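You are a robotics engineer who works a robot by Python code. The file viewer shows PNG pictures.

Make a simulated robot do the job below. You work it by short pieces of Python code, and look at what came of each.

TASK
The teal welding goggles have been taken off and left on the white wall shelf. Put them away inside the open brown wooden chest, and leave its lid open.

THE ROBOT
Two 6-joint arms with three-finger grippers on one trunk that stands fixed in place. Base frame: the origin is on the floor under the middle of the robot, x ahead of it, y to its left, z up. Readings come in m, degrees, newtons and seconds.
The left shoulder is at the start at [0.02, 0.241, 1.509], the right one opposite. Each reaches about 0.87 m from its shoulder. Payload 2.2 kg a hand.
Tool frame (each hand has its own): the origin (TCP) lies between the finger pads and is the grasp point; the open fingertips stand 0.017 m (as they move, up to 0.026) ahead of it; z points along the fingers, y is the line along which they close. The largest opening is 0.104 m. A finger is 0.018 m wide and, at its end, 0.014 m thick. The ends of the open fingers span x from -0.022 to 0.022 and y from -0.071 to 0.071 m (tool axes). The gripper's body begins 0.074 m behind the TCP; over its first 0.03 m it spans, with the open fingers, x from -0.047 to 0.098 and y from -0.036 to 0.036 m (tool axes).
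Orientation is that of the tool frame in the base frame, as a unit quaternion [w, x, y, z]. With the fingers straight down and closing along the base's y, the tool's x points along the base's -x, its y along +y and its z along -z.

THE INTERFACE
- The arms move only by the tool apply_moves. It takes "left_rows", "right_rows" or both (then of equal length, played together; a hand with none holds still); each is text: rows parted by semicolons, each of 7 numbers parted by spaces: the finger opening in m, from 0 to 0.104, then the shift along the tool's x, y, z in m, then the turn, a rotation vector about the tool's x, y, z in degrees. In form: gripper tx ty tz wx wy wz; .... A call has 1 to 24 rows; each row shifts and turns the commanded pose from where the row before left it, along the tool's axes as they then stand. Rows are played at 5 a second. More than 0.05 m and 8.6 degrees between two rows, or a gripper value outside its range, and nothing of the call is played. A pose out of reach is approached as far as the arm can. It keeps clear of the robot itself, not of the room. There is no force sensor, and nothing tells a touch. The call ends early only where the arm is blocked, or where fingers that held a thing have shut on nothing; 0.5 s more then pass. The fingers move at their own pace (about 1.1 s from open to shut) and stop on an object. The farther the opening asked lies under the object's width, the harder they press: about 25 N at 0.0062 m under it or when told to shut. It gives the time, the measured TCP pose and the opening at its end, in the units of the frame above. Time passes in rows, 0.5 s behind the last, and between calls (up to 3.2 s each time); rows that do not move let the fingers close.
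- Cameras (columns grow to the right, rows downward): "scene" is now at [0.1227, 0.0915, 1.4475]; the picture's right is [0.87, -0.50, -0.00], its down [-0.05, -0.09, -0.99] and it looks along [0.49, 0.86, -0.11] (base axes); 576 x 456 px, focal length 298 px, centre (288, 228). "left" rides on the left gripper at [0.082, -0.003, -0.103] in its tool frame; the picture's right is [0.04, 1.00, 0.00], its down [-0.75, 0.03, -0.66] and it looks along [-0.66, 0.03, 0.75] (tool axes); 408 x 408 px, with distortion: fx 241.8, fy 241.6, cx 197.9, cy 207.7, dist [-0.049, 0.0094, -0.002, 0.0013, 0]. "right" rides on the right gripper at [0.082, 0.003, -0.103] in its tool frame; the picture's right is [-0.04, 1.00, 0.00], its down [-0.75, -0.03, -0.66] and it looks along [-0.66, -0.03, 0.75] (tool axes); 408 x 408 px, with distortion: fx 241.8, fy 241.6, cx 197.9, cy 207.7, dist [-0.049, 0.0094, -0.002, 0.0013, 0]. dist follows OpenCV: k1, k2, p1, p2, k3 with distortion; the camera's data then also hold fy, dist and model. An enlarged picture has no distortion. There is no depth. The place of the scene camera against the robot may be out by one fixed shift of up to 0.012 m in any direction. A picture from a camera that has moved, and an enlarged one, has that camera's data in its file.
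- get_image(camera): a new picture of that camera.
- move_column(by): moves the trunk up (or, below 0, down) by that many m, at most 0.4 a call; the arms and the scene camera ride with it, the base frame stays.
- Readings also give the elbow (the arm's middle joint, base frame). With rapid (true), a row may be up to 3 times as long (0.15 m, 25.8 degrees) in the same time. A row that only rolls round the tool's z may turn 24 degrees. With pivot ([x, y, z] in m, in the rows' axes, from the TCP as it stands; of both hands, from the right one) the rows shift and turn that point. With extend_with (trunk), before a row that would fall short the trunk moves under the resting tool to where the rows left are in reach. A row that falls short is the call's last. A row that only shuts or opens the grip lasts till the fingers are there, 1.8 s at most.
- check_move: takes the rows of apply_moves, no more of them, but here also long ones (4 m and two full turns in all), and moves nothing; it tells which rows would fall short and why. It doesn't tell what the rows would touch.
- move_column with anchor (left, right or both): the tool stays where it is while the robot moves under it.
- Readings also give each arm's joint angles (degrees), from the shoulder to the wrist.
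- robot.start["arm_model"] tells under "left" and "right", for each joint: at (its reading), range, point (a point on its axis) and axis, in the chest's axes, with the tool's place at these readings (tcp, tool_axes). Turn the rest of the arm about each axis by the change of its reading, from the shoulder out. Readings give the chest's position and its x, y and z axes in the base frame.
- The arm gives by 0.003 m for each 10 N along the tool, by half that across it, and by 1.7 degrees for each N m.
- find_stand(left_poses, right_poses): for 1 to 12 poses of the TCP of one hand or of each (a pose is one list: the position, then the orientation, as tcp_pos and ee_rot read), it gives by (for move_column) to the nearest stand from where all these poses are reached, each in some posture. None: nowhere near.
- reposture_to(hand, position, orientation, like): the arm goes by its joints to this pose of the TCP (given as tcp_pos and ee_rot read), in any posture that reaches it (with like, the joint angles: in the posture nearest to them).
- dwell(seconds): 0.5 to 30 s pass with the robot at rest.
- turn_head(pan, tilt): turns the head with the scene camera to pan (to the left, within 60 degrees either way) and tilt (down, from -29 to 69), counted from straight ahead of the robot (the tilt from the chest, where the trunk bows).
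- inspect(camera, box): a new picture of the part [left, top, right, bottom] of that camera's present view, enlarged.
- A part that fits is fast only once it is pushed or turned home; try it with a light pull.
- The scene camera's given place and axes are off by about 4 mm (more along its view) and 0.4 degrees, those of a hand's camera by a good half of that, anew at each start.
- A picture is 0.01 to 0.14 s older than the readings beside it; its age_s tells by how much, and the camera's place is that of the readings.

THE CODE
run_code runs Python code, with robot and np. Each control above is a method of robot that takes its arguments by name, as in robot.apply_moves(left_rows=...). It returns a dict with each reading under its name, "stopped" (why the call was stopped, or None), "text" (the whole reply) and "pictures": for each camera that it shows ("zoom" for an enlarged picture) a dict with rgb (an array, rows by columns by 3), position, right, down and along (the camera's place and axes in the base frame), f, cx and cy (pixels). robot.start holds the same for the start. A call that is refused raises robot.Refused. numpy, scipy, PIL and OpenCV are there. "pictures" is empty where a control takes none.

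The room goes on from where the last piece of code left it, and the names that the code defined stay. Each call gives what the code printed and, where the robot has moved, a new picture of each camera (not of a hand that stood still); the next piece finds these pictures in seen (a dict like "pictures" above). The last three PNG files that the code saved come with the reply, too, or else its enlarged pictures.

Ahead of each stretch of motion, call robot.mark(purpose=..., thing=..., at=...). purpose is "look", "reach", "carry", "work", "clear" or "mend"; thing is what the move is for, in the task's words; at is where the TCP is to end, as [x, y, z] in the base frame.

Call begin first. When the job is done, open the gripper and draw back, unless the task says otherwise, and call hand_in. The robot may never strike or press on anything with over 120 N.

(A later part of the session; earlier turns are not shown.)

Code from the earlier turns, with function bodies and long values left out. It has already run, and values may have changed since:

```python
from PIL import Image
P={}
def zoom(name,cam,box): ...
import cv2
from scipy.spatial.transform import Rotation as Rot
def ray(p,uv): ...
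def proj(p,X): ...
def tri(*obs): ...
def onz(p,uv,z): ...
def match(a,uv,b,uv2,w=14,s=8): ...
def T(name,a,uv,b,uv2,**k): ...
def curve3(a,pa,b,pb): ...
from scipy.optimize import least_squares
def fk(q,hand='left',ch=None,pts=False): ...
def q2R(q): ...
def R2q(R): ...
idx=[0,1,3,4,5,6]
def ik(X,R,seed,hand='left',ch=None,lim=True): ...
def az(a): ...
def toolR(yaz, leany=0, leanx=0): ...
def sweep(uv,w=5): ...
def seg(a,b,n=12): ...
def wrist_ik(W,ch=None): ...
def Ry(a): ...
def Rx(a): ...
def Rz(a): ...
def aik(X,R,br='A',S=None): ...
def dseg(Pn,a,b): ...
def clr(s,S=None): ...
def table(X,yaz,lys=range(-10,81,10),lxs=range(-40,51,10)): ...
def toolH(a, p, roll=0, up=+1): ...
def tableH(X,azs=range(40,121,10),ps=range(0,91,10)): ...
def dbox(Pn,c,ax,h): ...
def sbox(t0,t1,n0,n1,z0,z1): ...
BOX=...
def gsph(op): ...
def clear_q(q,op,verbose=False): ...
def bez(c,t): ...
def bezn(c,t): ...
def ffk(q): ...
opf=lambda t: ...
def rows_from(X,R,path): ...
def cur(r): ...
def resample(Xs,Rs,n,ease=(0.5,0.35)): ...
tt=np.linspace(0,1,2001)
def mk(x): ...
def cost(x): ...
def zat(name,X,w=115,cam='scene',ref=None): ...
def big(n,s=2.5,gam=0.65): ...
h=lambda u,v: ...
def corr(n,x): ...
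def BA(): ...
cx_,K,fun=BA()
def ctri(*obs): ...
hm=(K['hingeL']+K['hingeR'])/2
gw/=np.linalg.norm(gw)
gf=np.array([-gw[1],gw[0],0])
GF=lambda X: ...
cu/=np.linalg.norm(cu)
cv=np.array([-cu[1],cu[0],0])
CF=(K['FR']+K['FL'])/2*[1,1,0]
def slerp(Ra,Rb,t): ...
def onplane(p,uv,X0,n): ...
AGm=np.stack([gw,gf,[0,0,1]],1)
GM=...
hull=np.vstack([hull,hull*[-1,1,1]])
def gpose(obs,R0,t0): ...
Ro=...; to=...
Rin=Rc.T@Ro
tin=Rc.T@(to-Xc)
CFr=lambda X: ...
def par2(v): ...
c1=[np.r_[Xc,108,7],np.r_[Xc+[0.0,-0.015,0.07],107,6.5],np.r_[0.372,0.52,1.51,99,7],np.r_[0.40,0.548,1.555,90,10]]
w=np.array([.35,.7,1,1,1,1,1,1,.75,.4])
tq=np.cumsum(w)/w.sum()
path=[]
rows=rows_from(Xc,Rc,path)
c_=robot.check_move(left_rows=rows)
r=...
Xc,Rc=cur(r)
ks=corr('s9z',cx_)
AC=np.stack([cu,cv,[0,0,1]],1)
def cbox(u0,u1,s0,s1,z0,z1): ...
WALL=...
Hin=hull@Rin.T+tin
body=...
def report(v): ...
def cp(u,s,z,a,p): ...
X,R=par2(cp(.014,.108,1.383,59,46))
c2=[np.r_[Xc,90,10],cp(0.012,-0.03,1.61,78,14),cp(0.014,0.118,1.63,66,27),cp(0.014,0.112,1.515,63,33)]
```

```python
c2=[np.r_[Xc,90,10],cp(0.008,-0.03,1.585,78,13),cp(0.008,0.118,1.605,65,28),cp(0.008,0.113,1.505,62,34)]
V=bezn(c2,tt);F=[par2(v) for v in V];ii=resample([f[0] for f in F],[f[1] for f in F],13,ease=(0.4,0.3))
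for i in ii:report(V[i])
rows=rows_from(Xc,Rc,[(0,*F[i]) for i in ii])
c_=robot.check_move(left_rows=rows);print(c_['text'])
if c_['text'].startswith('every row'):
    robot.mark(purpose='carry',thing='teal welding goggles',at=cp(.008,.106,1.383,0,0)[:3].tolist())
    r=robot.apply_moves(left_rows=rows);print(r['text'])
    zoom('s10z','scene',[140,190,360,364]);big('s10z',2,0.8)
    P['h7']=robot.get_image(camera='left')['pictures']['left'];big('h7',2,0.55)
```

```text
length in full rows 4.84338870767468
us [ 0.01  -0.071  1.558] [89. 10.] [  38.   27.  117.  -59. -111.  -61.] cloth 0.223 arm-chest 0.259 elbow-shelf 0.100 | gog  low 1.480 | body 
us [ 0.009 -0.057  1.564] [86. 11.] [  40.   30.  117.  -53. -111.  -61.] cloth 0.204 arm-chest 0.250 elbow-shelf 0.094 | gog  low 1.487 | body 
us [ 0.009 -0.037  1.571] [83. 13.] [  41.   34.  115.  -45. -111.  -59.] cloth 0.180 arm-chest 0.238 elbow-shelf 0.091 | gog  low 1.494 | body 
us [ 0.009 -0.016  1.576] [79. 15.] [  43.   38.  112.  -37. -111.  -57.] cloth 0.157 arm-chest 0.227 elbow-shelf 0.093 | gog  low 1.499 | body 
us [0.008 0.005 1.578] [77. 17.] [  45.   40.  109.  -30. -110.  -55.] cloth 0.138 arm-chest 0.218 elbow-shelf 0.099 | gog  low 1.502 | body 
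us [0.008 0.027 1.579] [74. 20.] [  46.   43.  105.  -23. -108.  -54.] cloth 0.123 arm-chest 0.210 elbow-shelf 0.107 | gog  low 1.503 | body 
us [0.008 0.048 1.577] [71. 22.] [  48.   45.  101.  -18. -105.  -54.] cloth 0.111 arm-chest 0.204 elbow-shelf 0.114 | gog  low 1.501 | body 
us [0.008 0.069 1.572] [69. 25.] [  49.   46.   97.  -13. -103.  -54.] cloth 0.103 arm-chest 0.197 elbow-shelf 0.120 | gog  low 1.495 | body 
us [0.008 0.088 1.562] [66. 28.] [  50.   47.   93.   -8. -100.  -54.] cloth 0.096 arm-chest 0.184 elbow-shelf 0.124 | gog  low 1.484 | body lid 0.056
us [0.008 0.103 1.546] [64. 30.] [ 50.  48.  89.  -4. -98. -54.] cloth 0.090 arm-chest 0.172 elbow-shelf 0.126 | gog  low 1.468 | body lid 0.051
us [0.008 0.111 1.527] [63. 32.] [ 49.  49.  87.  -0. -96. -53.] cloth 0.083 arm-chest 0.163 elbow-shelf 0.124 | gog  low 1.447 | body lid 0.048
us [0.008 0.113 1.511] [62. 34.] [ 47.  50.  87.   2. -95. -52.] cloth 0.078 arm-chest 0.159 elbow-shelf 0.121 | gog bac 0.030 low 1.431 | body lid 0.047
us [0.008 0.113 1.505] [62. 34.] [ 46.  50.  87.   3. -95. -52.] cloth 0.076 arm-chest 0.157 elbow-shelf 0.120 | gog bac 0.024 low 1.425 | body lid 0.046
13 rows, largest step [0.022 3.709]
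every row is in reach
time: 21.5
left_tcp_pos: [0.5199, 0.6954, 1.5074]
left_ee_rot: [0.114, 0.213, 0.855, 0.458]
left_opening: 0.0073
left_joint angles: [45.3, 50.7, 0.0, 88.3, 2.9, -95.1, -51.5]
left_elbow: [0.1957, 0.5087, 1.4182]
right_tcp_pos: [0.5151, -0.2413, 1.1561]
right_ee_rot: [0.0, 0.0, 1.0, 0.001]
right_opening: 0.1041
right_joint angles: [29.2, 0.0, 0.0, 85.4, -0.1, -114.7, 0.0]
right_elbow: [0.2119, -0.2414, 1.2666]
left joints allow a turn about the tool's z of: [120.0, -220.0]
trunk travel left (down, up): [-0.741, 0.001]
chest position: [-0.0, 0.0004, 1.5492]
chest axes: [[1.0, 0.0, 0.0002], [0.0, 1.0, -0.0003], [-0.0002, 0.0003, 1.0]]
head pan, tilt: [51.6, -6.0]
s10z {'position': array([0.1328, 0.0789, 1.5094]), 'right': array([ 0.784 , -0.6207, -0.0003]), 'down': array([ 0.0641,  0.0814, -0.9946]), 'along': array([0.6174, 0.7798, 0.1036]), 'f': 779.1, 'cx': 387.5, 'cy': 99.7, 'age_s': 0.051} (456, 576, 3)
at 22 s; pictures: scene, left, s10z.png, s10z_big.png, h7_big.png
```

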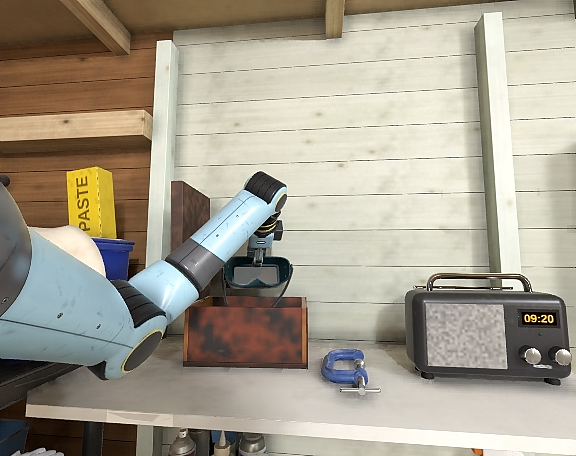

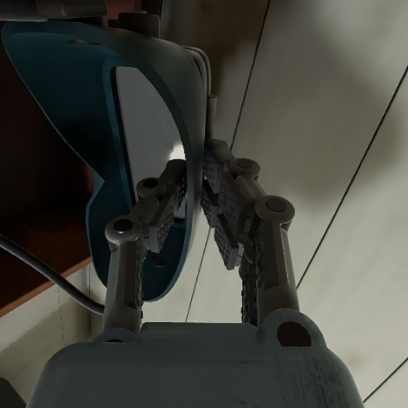

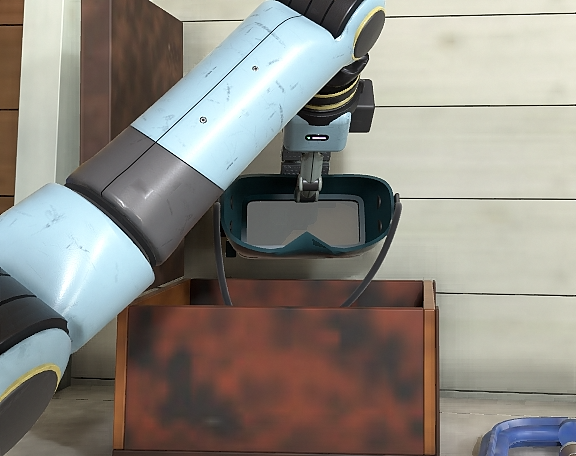

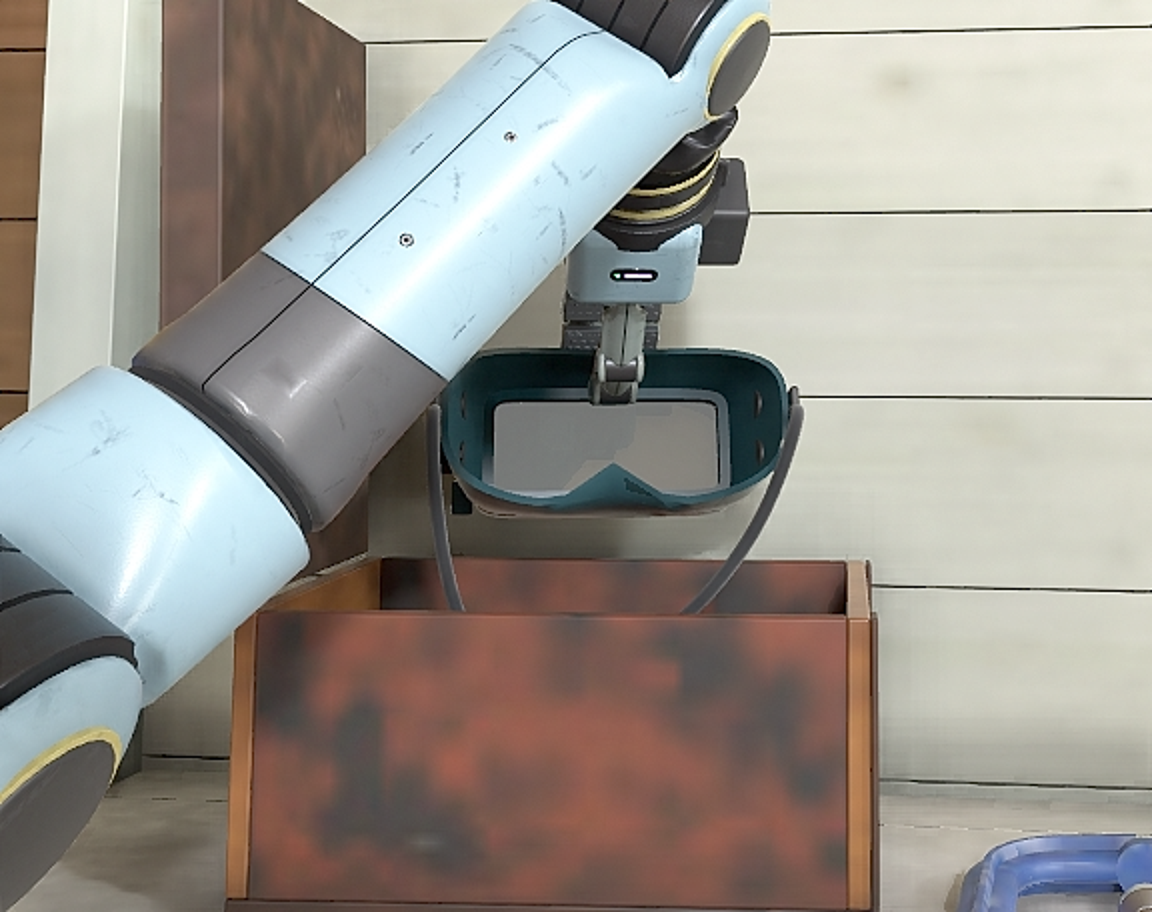

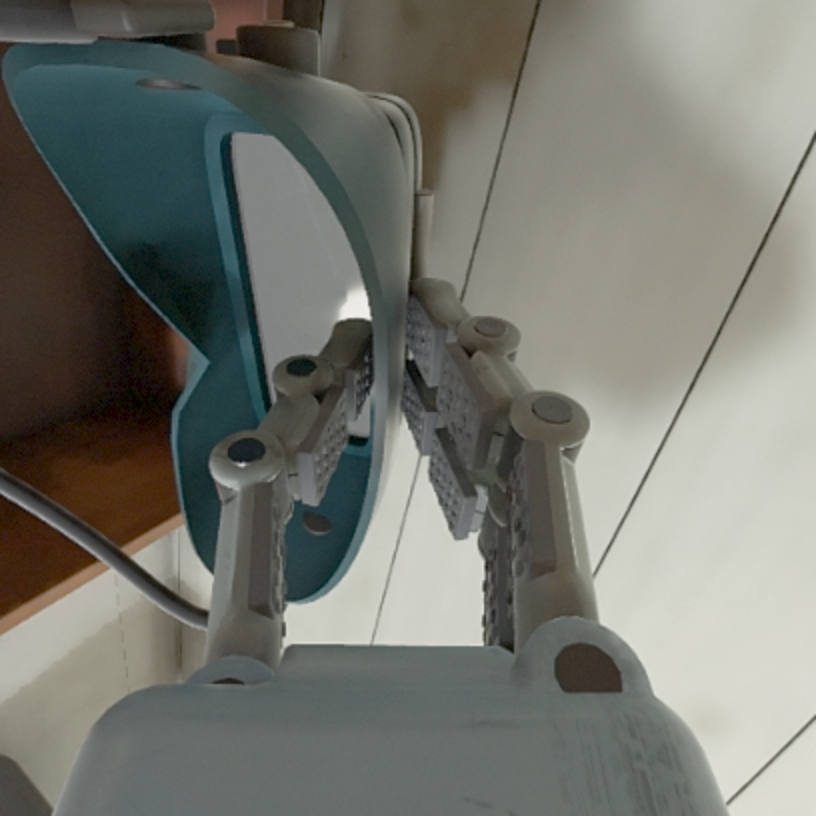

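```python
r_h7=r;Xc,Rc=cur(r)
zoom('h7z','left',[0,130,200,330])
kh=corr('h7z',cx_)
im=((P['h7z']['rgb']/255.)**0.45*255).astype(np.uint8);im=cv2.resize(im,None,fx=2,fy=2,interpolation=cv2.INTER_CUBIC);im2=im.copy()
def cpt(u,s,z):return CF+cu*u+cv*s+[0,0,z]
def draw(im,p,a,b,col,sc=2,n=25):
    for u,v in proj(p,seg(a,b,n)):cv2.circle(im,(int(u*sc+.5),int(v*sc+.5)),2,col,-1)
for z,col in((1.297,(0,255,0)),(1.403,(255,255,0))):
    draw(im2,kh,cpt(.1143,0.01,z),cpt(.1155,.166,z),col);draw(im2,kh,cpt(-.114,0.166,z),cpt(.1155,.166,z),col)
draw(im2,kh,cpt(.1155,0.166,1.297),cpt(.1155,.166,1.403),(0,255,255))
Image.fromarray(np.hstack([im,im2])).save('floor.png')
ks=corr('s10z',cx_);im=cv2.resize(P['s10z']['rgb'],None,fx=2,fy=2,interpolation=cv2.INTER_CUBIC)
for u,v in proj(ks,np.vstack([Hin@Rc.T+Xc,(np.array([GM[n] for n in('nose','lensTR','lensBR','strapR')])@Rin.T+tin)@Rc.T+Xc,[K[n] for n in('FL','FR','BL','BR')]])):cv2.circle(im,(int(u*2+.5),int(v*2+.5)),3,(0,255,0),-1)
Image.fromarray(im).save('ov.png')
print(CFr(Xc),fk(r['left_joint angles'])[0])
```

```text
h7z {'position': array([0.4052, 0.6542, 1.5619]), 'right': array([0.227 , 0.5076, 0.8312]), 'down': array([ 0.4174, -0.8218,  0.3878]), 'along': array([ 0.8799,  0.2588, -0.3984]), 'f': 470.6, 'cx': 403.8, 'cy': 156.8, 'age_s': 0.035} (408, 408, 3)
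[0.0066 0.1124 1.5074] [0.5181 0.6935 1.5076]
at 22 s; pictures: h7z.png, floor.png, ov.png
```

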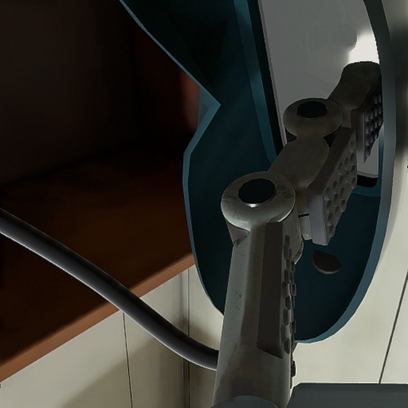

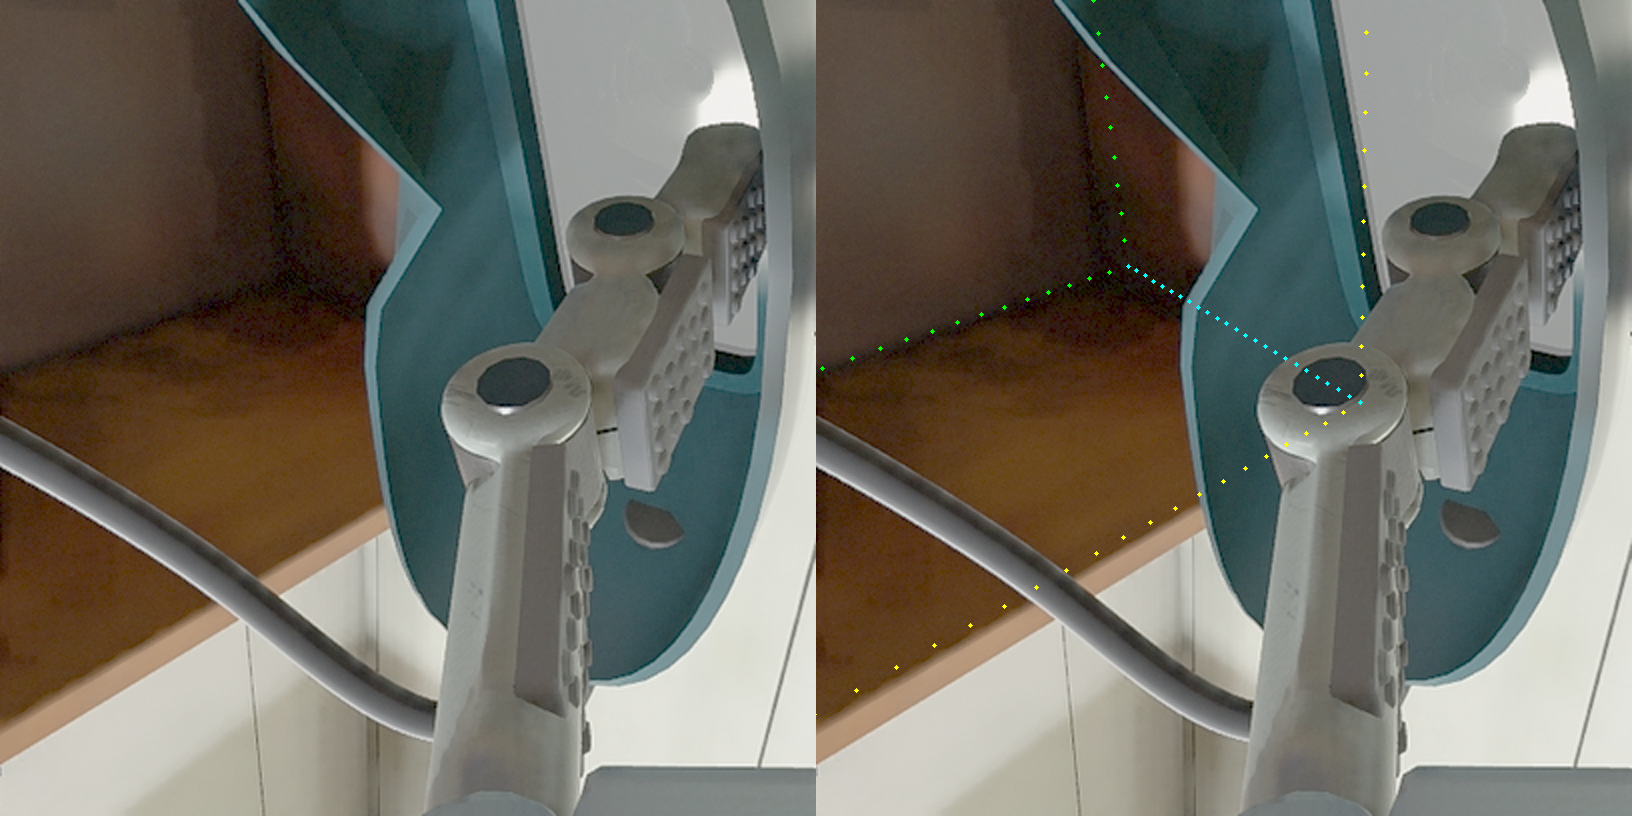

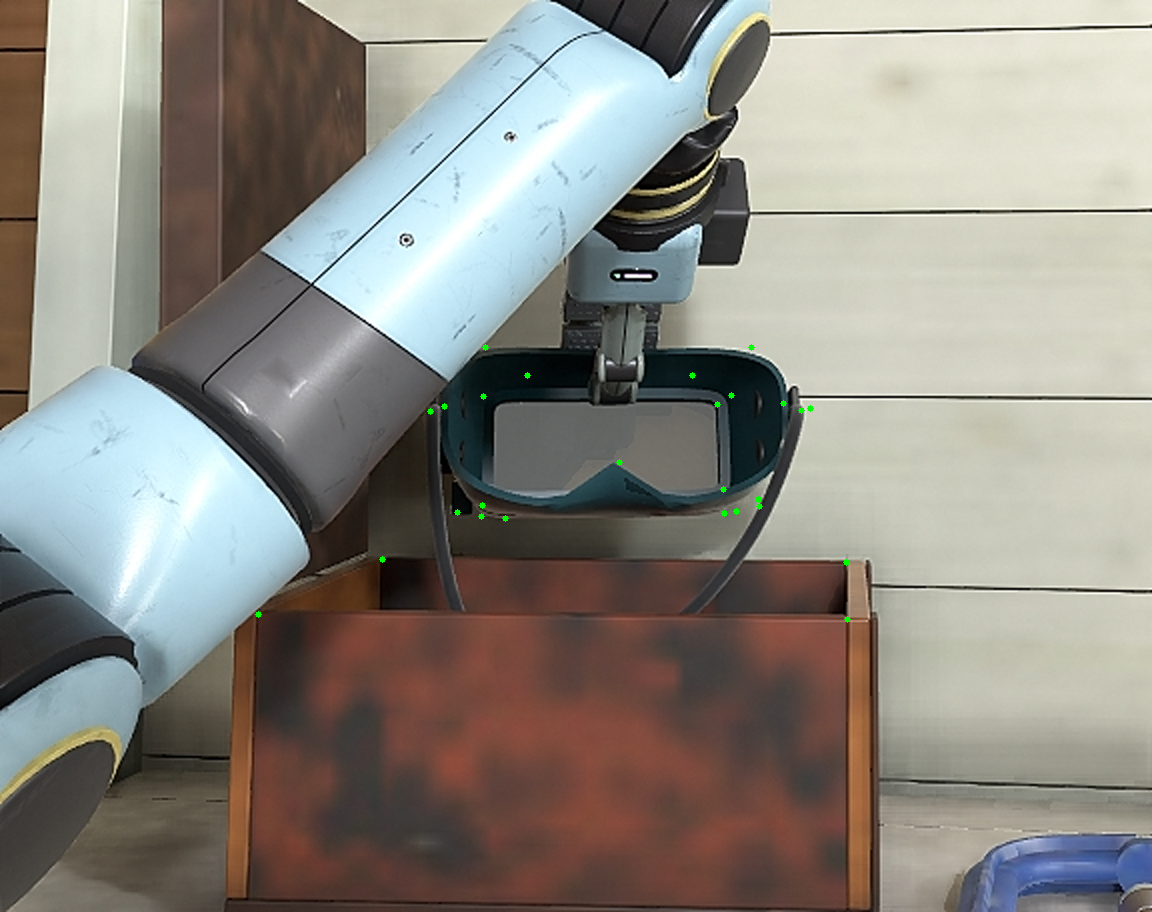

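```python
for z in (1.290,1.297):
    print(z,[CFr(onz(kh,h(*uv),z)).round(4) for uv in [(264,60),(272,160),(290,272),(10,372),(150,322)]])
print('rim inner',[CFr(onz(kh,h(*uv),1.403)).round(4) for uv in [(0,733),(200,612),(380,510)]])
print('rim outer',[CFr(onz(kh,h(*uv),1.403)).round(4) for uv in [(0,767),(230,625),(385,532)]])
zoom('h7y','left',[90,0,190,100]);big('h7y',2,0.5)
k6=corr('h6',cx_)
im=((P['h6']['rgb']/255.)**0.55*255).astype(np.uint8);im=cv2.resize(im,None,fx=4,fy=4,interpolation=cv2.INTER_CUBIC)
for a,b in [((.1143,0),(.1155,.166)),((-.1143,0),(.1143,0)),((-.1143,0.166),(.1155,.166))]:
    for u,v in proj(k6,seg(cpt(*a,1.403),cpt(*b,1.403),20)):cv2.circle(im,(int(u*4+1.5),int(v*4+1.5)),2,(0,255,0),-1)
Image.fromarray(im[400:1300,0:600]).save('h6o.png')
```

```text
1.29 [array([0.0485, 0.1636, 1.29  ]), array([0.0795, 0.1617, 1.29  ]), array([0.1194, 0.1623, 1.29  ]), array([0.1208, 0.0837, 1.29  ]), array([0.1201, 0.1189, 1.29  ])]
1.297 [array([0.0459, 0.1596, 1.297 ]), array([0.0761, 0.1578, 1.297 ]), array([0.115 , 0.1584, 1.297 ]), array([0.1163, 0.0818, 1.297 ]), array([0.1157, 0.1161, 1.297 ])]
rim inner [array([0.119 , 0.0353, 1.403 ]), array([0.1181, 0.0703, 1.403 ]), array([0.1191, 0.1125, 1.403 ])]
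rim outer [array([0.1268, 0.0334, 1.403 ]), array([0.1264, 0.0752, 1.403 ]), array([0.1269, 0.1133, 1.403 ])]
h7y {'position': array([0.4052, 0.6542, 1.5619]), 'right': array([0.227 , 0.5076, 0.8312]), 'down': array([ 0.4174, -0.8218,  0.3878]), 'along': array([ 0.8799,  0.2588, -0.3984]), 'f': 922.5, 'cx': 433.7, 'cy': 821.9, 'age_s': 0.035} (408, 408, 3)
at 22 s; pictures: h7y.png, h7y_big.png, h6o.png
```

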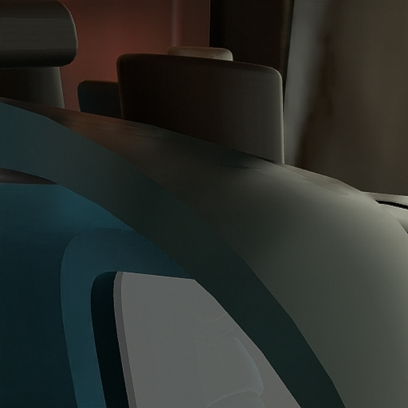

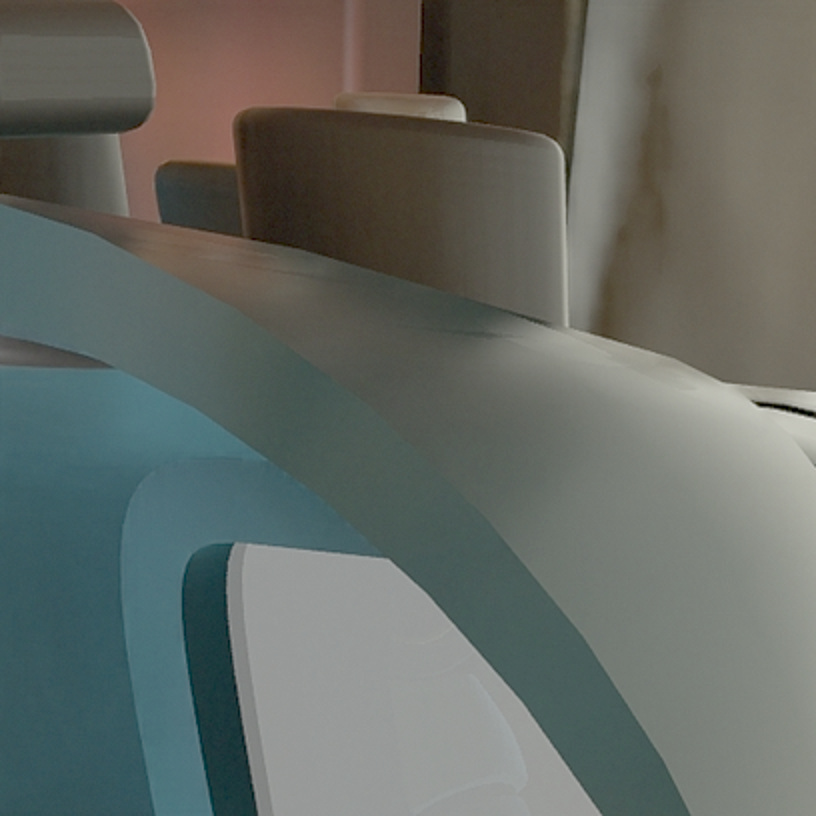

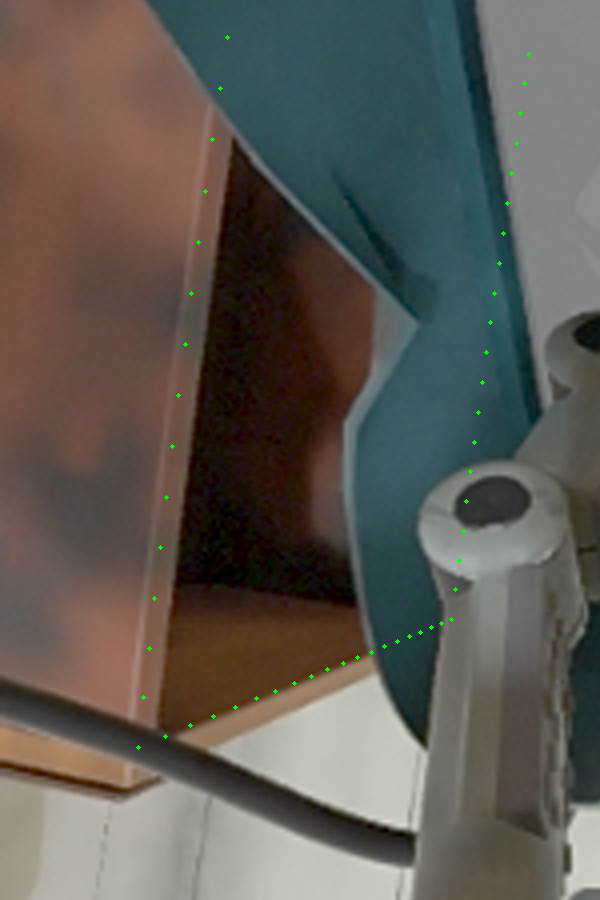

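```python
ky=corr('h7y',cx_)
q4=lambda u,v:((u-1.5)/4,(v+400-1.5)/4)
for z in(1.401,1.403,1.405):
    print(z,'back inner',CFr(onz(ky,h(350,40),z)),'outer',CFr(onz(ky,h(420,40),z)))
    print('  front outer',[CFr(onz(k6,q4(*uv),z)).round(4) for uv in[(210,105),(127,770)]],'inner',[CFr(onz(k6,q4(*uv),z)).round(4) for uv in[(232,140),(157,720)]])
print('BR vertical',[CFr(onplane(k6,q4(*uv),cpt(.117,0,0),cu)).round(4) for uv in[(180,583),(355,603)]])
WALL['back']=cbox(-.124,.124,0.159,0.168,1.286,1.403);WALL['front']=cbox(-.124,.124,-0.004,0.005,1.286,1.403);WALL['right']=cbox(.117,.126,0,0.168,1.286,1.403)
body=np.array([[x,y,z] for x in np.linspace(-.03,.03,3) for y in(-.036,.036) for z in np.linspace(-.074,-.16,30)]+[[x,y,z] for x in(.07,.10) for y in(-.02,.015) for z in np.linspace(-.09,-.13,5)]+[[0,-.032,-.033]])
for v in [cp(.012,.100,1.382,59,44),cp(.012,.100,1.382,59,46),cp(.012,.100,1.382,58,47),cp(.012,.099,1.382,58,48)]:report(v)
```

```text
1.401 back inner [-0.0839  0.1643  1.401 ] outer [-0.0859  0.173   1.401 ]
  front outer [array([-0.0381,  0.    ,  1.401 ]), array([ 0.1202, -0.0005,  1.401 ])] inner [array([-0.0325,  0.0089,  1.401 ]), array([0.1104, 0.0078, 1.401 ])]
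1.403 back inner [-0.0835  0.1624  1.403 ] outer [-0.0855  0.1709  1.403 ]
  front outer [array([-0.0375, -0.0024,  1.403 ]), array([ 0.1189, -0.0029,  1.403 ])] inner [array([-0.0319,  0.0063,  1.403 ]), array([0.1092, 0.0052, 1.403 ])]
1.405 back inner [-0.0831  0.1605  1.405 ] outer [-0.0851  0.1689  1.405 ]
  front outer [array([-0.0368, -0.0049,  1.405 ]), array([ 0.1176, -0.0054,  1.405 ])] inner [array([-0.0314,  0.0038,  1.405 ]), array([0.1081, 0.0027, 1.405 ])]
BR vertical [array([0.117 , 0.1512, 1.2917]), array([0.117 , 0.1696, 1.3585])]
us [0.012 0.1   1.382] [59. 44.] [ 32.  53.  87.  15. -90. -44.] cloth 0.066 arm-chest 0.127 elbow-shelf 0.109 | gog fro 0.033 bac 0.007 rig 0.014 low 1.297 | body fro 0.012 lef 0.048 lid 0.044
us [0.012 0.1   1.382] [59. 46.] [ 33.  52.  86.  16. -91. -45.] cloth 0.067 arm-chest 0.127 elbow-shelf 0.108 | gog fro 0.032 bac 0.008 rig 0.013 low 1.297 | body fro 0.015 lef 0.050 lid 0.044
us [0.012 0.1   1.382] [58. 47.] [ 33.  53.  85.  17. -91. -46.] cloth 0.064 arm-chest 0.128 elbow-shelf 0.110 | gog fro 0.033 bac 0.010 rig 0.014 low 1.296 | body fro 0.017 lef 0.049 lid 0.042
us [0.012 0.099 1.382] [58. 48.] [ 34.  53.  85.  18. -92. -47.] cloth 0.064 arm-chest 0.129 elbow-shelf 0.110 | gog fro 0.032 bac 0.011 rig 0.014 low 1.296 | body fro 0.017 lef 0.050 lid 0.042
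at 22 s; pictures: none, as the robot has not moved
```

```python
WALL['back']=cbox(-.124,.124,0.162,0.171,1.286,1.403);WALL['front']=cbox(-.124,.124,-0.003,0.007,1.286,1.403)
Xc,Rc=cur(r)
zc=Rc[:,2];v0=np.r_[Xc,np.degrees(np.arctan2(zc[1],zc[0])),np.degrees(np.arcsin(-zc[2]))];print(v0)
vP=cp(.012,.102,1.381,60.5,45)
c3=[v0,cp(.010,.107,1.465,61.5,37),cp(.012,.102,1.425,60.5,45),vP]
w=np.array([.45,.85,1,1,1,1,.9,.7,.5,.3,.15]);V=bezn(c3,np.cumsum(w)/w.sum())
for v in V:report(v)
rows=rows_from(Xc,Rc,[(0,*par2(v)) for v in V])
c_=robot.check_move(left_rows=rows);print(c_['text'])
if c_['text'].startswith('every row'):
    robot.mark(purpose='carry',thing='teal welding goggles',at=vP[:3].tolist())
    r=robot.apply_moves(left_rows=rows);print(r['text']);print(CFr(cur(r)[0]))
    zoom('s11z','scene',[140,220,360,394]);big('s11z',2,0.8)
    P['h8']=robot.get_image(camera='left')['pictures']['left'];big('h8',2,0.55)
```

```text
[ 0.5199  0.6954  1.5074 62.0337 33.6489]
us [0.007 0.111 1.5  ] [62. 34.] [ 45.  51.  88.   3. -95. -51.] cloth 0.074 arm-chest 0.157 elbow-shelf 0.120 | gog bac 0.018 low 1.420 | body lid 0.045
us [0.008 0.11  1.487] [62. 36.] [ 43.  51.  88.   5. -95. -50.] cloth 0.072 arm-chest 0.156 elbow-shelf 0.117 | gog bac 0.011 low 1.405 | body lid 0.046
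us [0.009 0.108 1.471] [61. 37.] [ 42.  51.  88.   6. -95. -49.] cloth 0.071 arm-chest 0.154 elbow-shelf 0.115 | gog bac 0.014 rig 0.038 low 1.388 | body lid 0.046
us [0.01  0.106 1.455] [61. 39.] [ 41.  51.  87.   8. -95. -48.] cloth 0.070 arm-chest 0.152 elbow-shelf 0.113 | gog bac 0.019 rig 0.033 low 1.372 | body lid 0.046
us [0.011 0.105 1.439] [61. 41.] [ 39.  51.  87.  10. -95. -47.] cloth 0.070 arm-chest 0.150 elbow-shelf 0.112 | gog fro 0.037 bac 0.006 rig 0.020 low 1.355 | body fro 0.059 lid 0.046
us [0.011 0.103 1.423] [61. 43.] [ 38.  52.  86.  11. -94. -47.] cloth 0.070 arm-chest 0.148 elbow-shelf 0.110 | gog fro 0.032 bac 0.004 rig 0.013 low 1.338 | body fro 0.046 lid 0.046
us [0.012 0.103 1.408] [61. 44.] [ 36.  52.  86.  12. -93. -46.] cloth 0.070 arm-chest 0.141 elbow-shelf 0.109 | gog fro 0.031 bac 0.006 rig 0.013 low 1.323 | body fro 0.034 lid 0.046
us [0.012 0.102 1.397] [61. 45.] [ 35.  52.  86.  13. -93. -45.] cloth 0.071 arm-chest 0.135 elbow-shelf 0.107 | gog fro 0.031 bac 0.007 rig 0.013 low 1.312 | body fro 0.024 lid 0.046
us [0.012 0.102 1.389] [61. 45.] [ 34.  51.  85.  13. -92. -45.] cloth 0.072 arm-chest 0.130 elbow-shelf 0.107 | gog fro 0.031 bac 0.007 rig 0.013 low 1.303 | body fro 0.018 lef 0.055 lid 0.046
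us [0.012 0.102 1.384] [61. 45.] [ 34.  51.  85.  13. -91. -44.] cloth 0.072 arm-chest 0.127 elbow-shelf 0.106 | gog fro 0.030 bac 0.007 rig 0.013 low 1.298 | body fro 0.014 lef 0.052 lid 0.046
us [0.012 0.102 1.381] [60. 45.] [ 33.  51.  85.  13. -91. -44.] cloth 0.072 arm-chest 0.125 elbow-shelf 0.106 | gog fro 0.030 bac 0.007 rig 0.013 low 1.296 | body fro 0.013 lef 0.050 lid 0.046
11 rows, largest step [0.016 1.944]
every row is in reach
time: 24.9
left_tcp_pos: [0.5178, 0.6825, 1.3806]
left_ee_rot: [0.095, 0.236, 0.894, 0.368]
left_opening: 0.0073
left_joint angles: [33.4, 51.3, 0.0, 85.8, 13.1, -91.9, -44.2]
left_elbow: [0.1655, 0.5106, 1.3848]
right_tcp_pos: [0.5151, -0.2414, 1.1561]
right_ee_rot: [0.0, 0.0, 1.0, 0.001]
right_opening: 0.1041
right_joint angles: [29.2, 0.0, 0.0, 85.4, -0.1, -114.7, 0.0]
right_elbow: [0.2119, -0.2414, 1.2666]
left joints allow a turn about the tool's z of: [120.0, -210.0]
trunk travel left (down, up): [-0.741, 0.001]
chest position: [0.0001, 0.0003, 1.5492]
chest axes: [[1.0, 0.0, 0.0002], [0.0, 1.0, -0.0003], [-0.0002, 0.0003, 1.0]]
head pan, tilt: [51.6, -6.0]
[0.0133 0.1012 1.3806]
s11z {'position': array([0.1329, 0.0789, 1.5094]), 'right': array([ 0.784 , -0.6207, -0.0003]), 'down': array([ 0.0641,  0.0814, -0.9946]), 'along': array([0.6174, 0.7798, 0.1036]), 'f': 779.1, 'cx': 387.5, 'cy': 21.2, 'age_s': 0.051} (456, 576, 3)
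at 25 s; pictures: scene, left, s11z.png, s11z_big.png, h8_big.png
```

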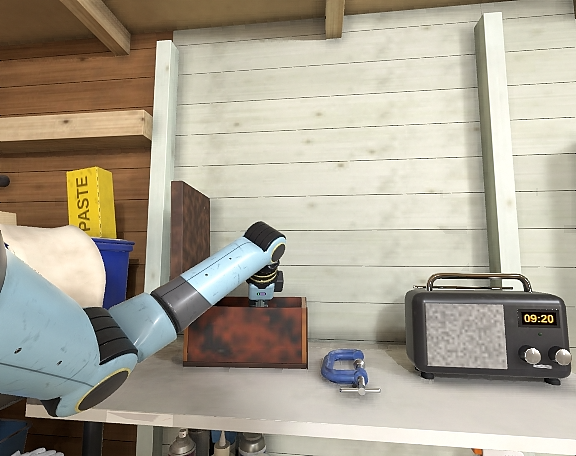

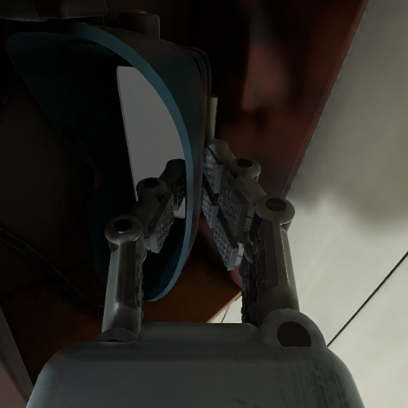

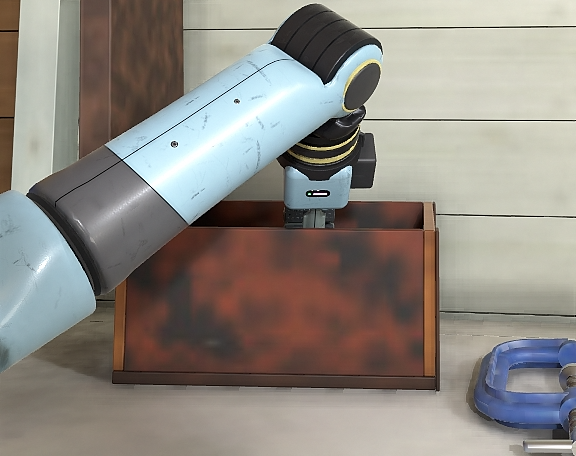

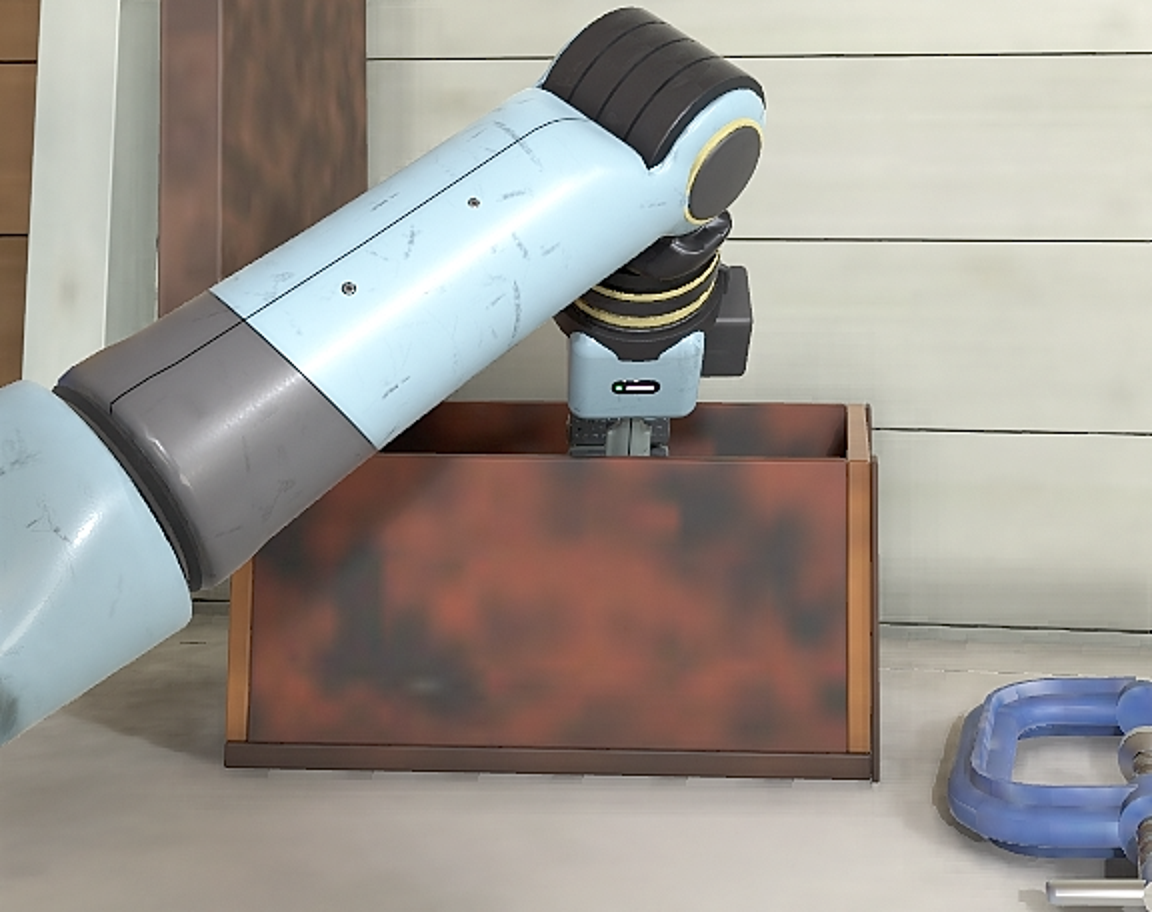

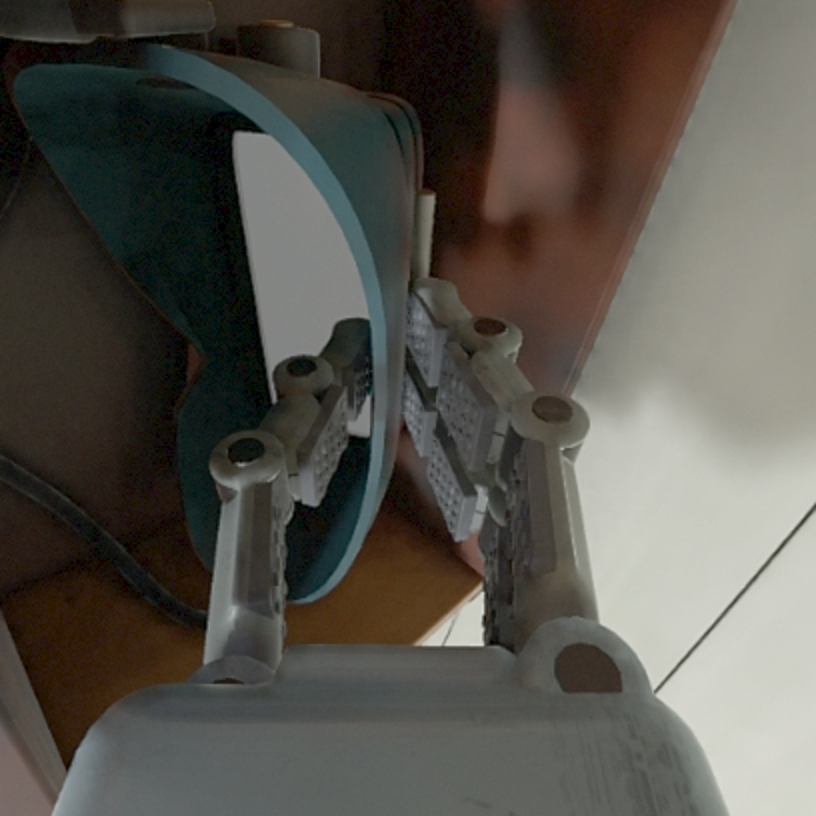

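```python
r_h8=r;Xc,Rc=cur(r)
zc=Rc[:,2];v0=np.r_[Xc,np.degrees(np.arctan2(zc[1],zc[0])),np.degrees(np.arcsin(-zc[2]))];print(v0)
# settled goggles: rock back about the front-bottom edge
Rw=Rc@Rin;tw=Rc@tin+Xc
Bm=np.array([0,0.002,1.288-hm[2]]);Bw=Rw@Bm+tw
fa=np.degrees(np.arctan2(Rw[1,1],Rw[0,1]));Rs=np.stack([az(fa-90),az(fa),[0,0,1]],1);tset=Bw-Rs@Bm
rimi=Rs@np.array([0,-0.039,1.3575-hm[2]])+tset;fri=Rs@np.array([0,-0.015,1.345-hm[2]])+tset
def fing(v,op):
    X,R=par2(v)
    lk=np.vstack([seg([0,-op/2-0.016,-0.032],[0,-0.022,-0.078],10),[[0,-op/2-0.014,-0.002]]])@R.T+X
    tip=X+R@[0,-op/2,0.026]
    print('   op',op,'finger-front %.3f'%(dbox(lk,*WALL['front']).min()-0.0105),'rim from lower tip',(R.T@(rimi-tip)).round(3),'frame',(R.T@(fri-tip)).round(3))
seq=[]
for op,b,da,dp in [(0.016,0.001,0,0),(0.026,0.004,0,1),(0.036,0.009,0.3,2.5),(0.045,0.016,0.7,4.5),(0.048,0.025,1.2,6.5),(0.048,0.035,1.8,8),(0.048,0.042,2.2,9)]:
    v=np.r_[Xc-zc*b+Rc[:,1]*0.026*np.radians(dp),v0[3]+da,v0[4]+dp];seq.append((op,v));report(v);fing(v,op)
vE=cp(0.03,0.02,1.53,74,36)
c4=[seq[-1][1],seq[-1][1]+np.r_[-cv*0.008+[0,0,0.035],1,0],cp(0.022,0.055,1.50,69,45),vE]
for v in bezn(c4,np.linspace(0,1,8))[1:]:report(v);fing(v,0.048)
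```

```text
[ 0.5178  0.6825  1.3806 60.7373 45.3101]
us [0.013 0.1   1.381] [61. 45.] [ 34.  51.  85.  13. -92. -44.] cloth 0.074 arm-chest 0.126 elbow-shelf 0.105 | gog fro 0.029 bac 0.009 rig 0.011 low 1.296 | body fro 0.012 lef 0.052 rig 0.059 lid 0.047
   op 0.016 finger-front 0.020 rim from lower tip [-0.002 -0.021 -0.032] frame [-0.003 -0.012 -0.006]
us [0.014 0.099 1.384] [61. 46.] [ 35.  51.  85.  14. -93. -45.] cloth 0.074 arm-chest 0.129 elbow-shelf 0.106 | gog fro 0.027 bac 0.011 rig 0.011 low 1.298 | body fro 0.014 lef 0.055 rig 0.060 lid 0.047
   op 0.026 finger-front 0.021 rim from lower tip [-0.002 -0.016 -0.028] frame [-0.003 -0.008 -0.003]
us [0.014 0.096 1.388] [61. 48.] [ 36.  51.  85.  14. -95. -45.] cloth 0.074 arm-chest 0.133 elbow-shelf 0.106 | gog fro 0.023 bac 0.015 rig 0.010 low 1.302 | body fro 0.017 lef 0.059 lid 0.048
   op 0.036 finger-front 0.021 rim from lower tip [-0.002 -0.012 -0.023] frame [-0.003 -0.002  0.003]
us [0.015 0.092 1.393] [61. 50.] [ 38.  51.  84.  15. -97. -46.] cloth 0.075 arm-chest 0.138 elbow-shelf 0.107 | gog fro 0.018 bac 0.020 rig 0.009 low 1.307 | body fro 0.024 lid 0.049
   op 0.045 finger-front 0.019 rim from lower tip [-0.002 -0.007 -0.014] frame [-0.003  0.003  0.011]
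us [0.016 0.086 1.4  ] [62. 52.] [  39.   50.   84.   15. -100.  -47.] cloth 0.076 arm-chest 0.144 elbow-shelf 0.108 | gog fro 0.011 bac 0.026 rig 0.007 low 1.314 | body fro 0.033 lid 0.050
   op 0.048 finger-front 0.017 rim from lower tip [-0.002 -0.005 -0.004] frame [-0.003  0.006  0.02 ]
us [0.018 0.08  1.408] [63. 53.] [  41.   50.   84.   16. -103.  -47.] cloth 0.078 arm-chest 0.150 elbow-shelf 0.110 | gog fro 0.002 bac 0.033 rig 0.005 low 1.321 | body fro 0.031 lid 0.051
   op 0.048 finger-front 0.013 rim from lower tip [-0.002 -0.004  0.006] frame [-0.003  0.008  0.031]
us [0.018 0.075 1.413] [63. 54.] [  42.   50.   85.   16. -105.  -47.] cloth 0.079 arm-chest 0.152 elbow-shelf 0.111 | gog fro -0.003 bac 0.038 rig 0.005 low 1.327 | body fro 0.030 lid 0.052
   op 0.048 finger-front 0.012 rim from lower tip [-0.002 -0.003  0.014] frame [-0.004  0.009  0.038]
us [0.019 0.071 1.429] [64. 54.] [  44.   49.   85.   14. -107.  -47.] cloth 0.081 arm-chest 0.156 elbow-shelf 0.113 | gog fro -0.003 rig 0.017 low 1.343 | body fro 0.040 lid 0.053
   op 0.048 finger-front 0.021 rim from lower tip [-0.003 -0.01   0.029] frame [-0.005  0.002  0.053]
us [0.019 0.067 1.447] [65. 52.] [  45.   49.   87.   12. -109.  -47.] cloth 0.084 arm-chest 0.163 elbow-shelf 0.115 | gog fro 0.001 rig 0.022 low 1.360 | body fro 0.052 lid 0.056
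   op 0.048 finger-front 0.026 rim from lower tip [-0.004 -0.018  0.044] frame [-0.006 -0.007  0.069]
us [0.02  0.061 1.464] [66. 50.] [  47.   48.   89.    8. -111.  -47.] cloth 0.090 arm-chest 0.172 elbow-shelf 0.116 | gog fro 0.009 rig 0.022 low 1.378 | body 
   op 0.048 finger-front 0.035 rim from lower tip [-0.005 -0.028  0.06 ] frame [-0.007 -0.018  0.085]
us [0.022 0.054 1.483] [68. 47.] [  48.   47.   91.    4. -113.  -48.] cloth 0.098 arm-chest 0.184 elbow-shelf 0.116 | gog fro 0.012 rig 0.027 low 1.397 | body 
   op 0.048 finger-front 0.048 rim from lower tip [-0.006 -0.04   0.075] frame [-0.009 -0.031  0.1  ]
us [0.024 0.045 1.5  ] [70. 44.] [  49.   45.   94.   -2. -115.  -49.] cloth 0.109 arm-chest 0.190 elbow-shelf 0.114 | gog fro 0.022 rig 0.032 low 1.415 | body 
   op 0.048 finger-front 0.061 rim from lower tip [-0.007 -0.052  0.089] frame [-0.011 -0.045  0.115]
us [0.027 0.034 1.516] [72. 40.] [  49.   43.   97.   -8. -116.  -50.] cloth 0.124 arm-chest 0.196 elbow-shelf 0.112 | gog fro 0.036 low 1.433 | body 
   op 0.048 finger-front 0.075 rim from lower tip [-0.01  -0.064  0.103] frame [-0.015 -0.059  0.129]
us [0.03 0.02 1.53] [74. 36.] [  49.   40.  100.  -16. -117.  -52.] cloth 0.141 arm-chest 0.203 elbow-shelf 0.108 | gog  low 1.449 | body 
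   op 0.048 finger-front 0.087 rim from lower tip [-0.015 -0.077  0.116] frame [-0.02  -0.073  0.142]
at 25 s; pictures: none, as the robot has not moved
```

```python
ops=[0.016,0.026,0.036,0.046,0.054,0.054,0.054]
rows=rows_from(Xc,Rc,[(o,*par2(v)) for o,(_,v) in zip(ops,seq)])
c_=robot.check_move(left_rows=rows);print(c_['text'])
if c_['text'].startswith('every row'):
    vE=cp(0.028,0.055,1.51,72,38)
    robot.mark(purpose='clear',thing='teal welding goggles',at=vE[:3].tolist())
    r=robot.apply_moves(left_rows=rows);print(r['text']);print(CFr(cur(r)[0]))
    P['h9']=robot.get_image(camera='left')['pictures']['left'];big('h9',2,0.5)
```

```text
7 rows, largest step [0.01  2.062]
every row is in reach
time: 26.8
left_tcp_pos: [0.505, 0.6594, 1.4148]
left_ee_rot: [0.073, 0.221, 0.925, 0.3]
left_opening: 0.0539
left_joint angles: [41.7, 50.0, 0.0, 85.2, 15.9, -105.2, -46.2]
left_elbow: [0.1861, 0.5029, 1.4062]
right_tcp_pos: [0.515, -0.2415, 1.156]
right_ee_rot: [0.0, 0.0, 1.0, 0.001]
right_opening: 0.1041
right_joint angles: [29.2, -0.1, 0.0, 85.4, -0.1, -114.7, 0.0]
right_elbow: [0.2119, -0.2414, 1.2666]
left joints allow a turn about the tool's z of: [120.0, -210.0]
trunk travel left (down, up): [-0.741, 0.001]
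chest position: [-0.0, -0.0, 1.5492]
chest axes: [[1.0, 0.0, 0.0002], [0.0, 1.0, -0.0001], [-0.0002, 0.0001, 1.0]]
head pan, tilt: [51.6, -6.0]
[0.0185 0.0753 1.4148]
at 27 s; pictures: scene, left, h9_big.png
```

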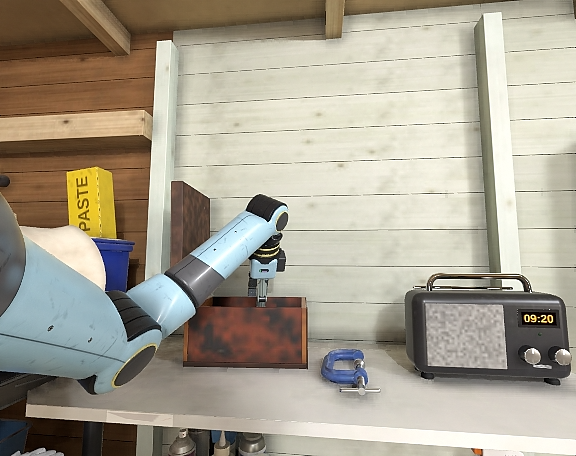

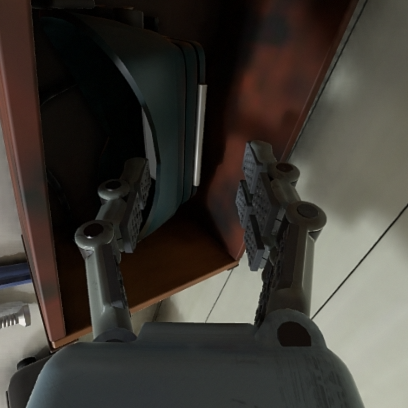

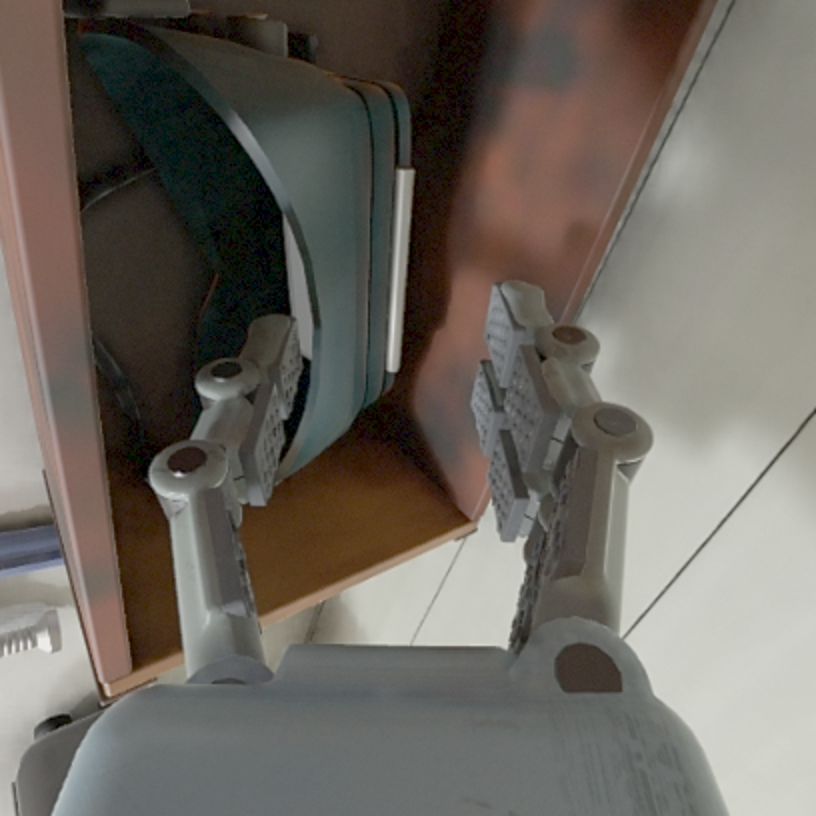

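```python
k9=corr('h9',cx_)
print('pred hinge',proj(k9,[Rs@GM[n]+tset for n in('hingeL','hingeR')])*2)
Xc,Rc=cur(r)
zc=Rc[:,2];v0=np.r_[Xc,np.degrees(np.arctan2(zc[1],zc[0])),np.degrees(np.arcsin(-zc[2]))]
vE=cp(0.03,0.035,1.545,74,32)
c4=[v0,v0+np.r_[-cv*0.003+[0,0,0.04],1.5,-2],cp(0.024,0.064,1.51,70,41),vE]
w=np.array([.5,.9,1,1,1,1,.75,.35]);V=bezn(c4,np.cumsum(w)/w.sum())
ops=[0.054,0.054,0.06,0.072,0.086,0.098,0.104,0.104]
for o,v in zip(ops,V):
    s=aik(*par2(v));print(CFr(v[:3]),s[0].round(0),round(clr(s),3));fing(v,o)
rows=rows_from(Xc,Rc,[(o,*par2(v)) for o,v in zip(ops,V)])
c_=robot.check_move(left_rows=rows);print(c_['text'])
if c_['text'].startswith('every row'):
    robot.mark(purpose='clear',thing='teal welding goggles',at=vE[:3].tolist())
    r=robot.apply_moves(left_rows=rows);print(r['text'])
    P['h10']=robot.get_image(camera='left')['pictures']['left'];big('h10',2,0.5)
    P['s12']=robot.get_image(camera='scene')['pictures']['scene']
    Image.fromarray(np.hstack([P['s3']['rgb'],P['s12']['rgb']])).save('cmp.png')
```

```text
pred hinge [[407.2036 172.1881]
 [389.0976 373.1723]]
[0.0186 0.0745 1.4243] [  43.   50.    0.   85.   14. -106.  -47.] 0.08
   op 0.054 finger-front 0.016 rim from lower tip [-0.002 -0.007  0.022] frame [-0.004  0.005  0.047]
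[0.0192 0.0724 1.4424] [  45.   49.    0.   86.   12. -108.  -48.] 0.084
   op 0.054 finger-front 0.026 rim from lower tip [-0.002 -0.018  0.037] frame [-0.004 -0.007  0.062]
[0.0205 0.069  1.4635] [  47.   48.    0.   88.    7. -109.  -48.] 0.091
   op 0.06 finger-front 0.033 rim from lower tip [-0.002 -0.029  0.053] frame [-0.005 -0.02   0.078]
[0.0223 0.064  1.485 ] [  48.   46.    0.   90.    2. -110.  -49.] 0.101
   op 0.072 finger-front 0.042 rim from lower tip [-0.002 -0.04   0.068] frame [-0.005 -0.032  0.093]
[0.0245 0.0571 1.5059] [  49.   44.    0.   92.   -5. -112.  -50.] 0.114
   op 0.086 finger-front 0.052 rim from lower tip [-0.003 -0.05   0.081] frame [-0.007 -0.044  0.107]
[0.027  0.048  1.5257] [  50.   42.    0.   95.  -12. -112.  -51.] 0.13
   op 0.098 finger-front 0.063 rim from lower tip [-0.005 -0.062  0.093] frame [-0.01  -0.058  0.12 ]
[0.029  0.0395 1.5392] [  51.   40.    0.   97.  -17. -113.  -53.] 0.142
   op 0.104 finger-front 0.072 rim from lower tip [-0.007 -0.072  0.101] frame [-0.013 -0.07   0.128]
[0.03  0.035 1.545] [  51.   39.    0.   98.  -20. -113.  -54.] 0.148
   op 0.104 finger-front 0.077 rim from lower tip [-0.009 -0.078  0.105] frame [-0.014 -0.076  0.131]
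8 rows, largest step [0.022 4.758]
every row is in reach
time: 29.4
left_tcp_pos: [0.4866, 0.621, 1.5431]
left_ee_rot: [0.068, 0.123, 0.867, 0.478]
left_opening: 0.1035
left_joint angles: [50.3, 39.4, 0.0, 98.4, -18.8, -113.1, -53.4]
left_elbow: [0.2427, 0.4596, 1.4026]
right_tcp_pos: [0.5149, -0.2415, 1.1561]
right_ee_rot: [0.0, 0.0, 1.0, 0.001]
right_opening: 0.1041
right_joint angles: [29.2, 0.0, 0.0, 85.4, -0.1, -114.7, 0.0]
right_elbow: [0.2119, -0.2414, 1.2666]
left joints allow a turn about the tool's z of: [110.0, -220.0]
trunk travel left (down, up): [-0.741, 0.001]
chest position: [-0.0002, 0.0001, 1.5492]
chest axes: [[1.0, 0.0, 0.0004], [0.0, 1.0, -0.0002], [-0.0004, 0.0002, 1.0]]
head pan, tilt: [51.6, -6.0]
at 29 s; pictures: scene, left, h10_big.png, cmp.png
```

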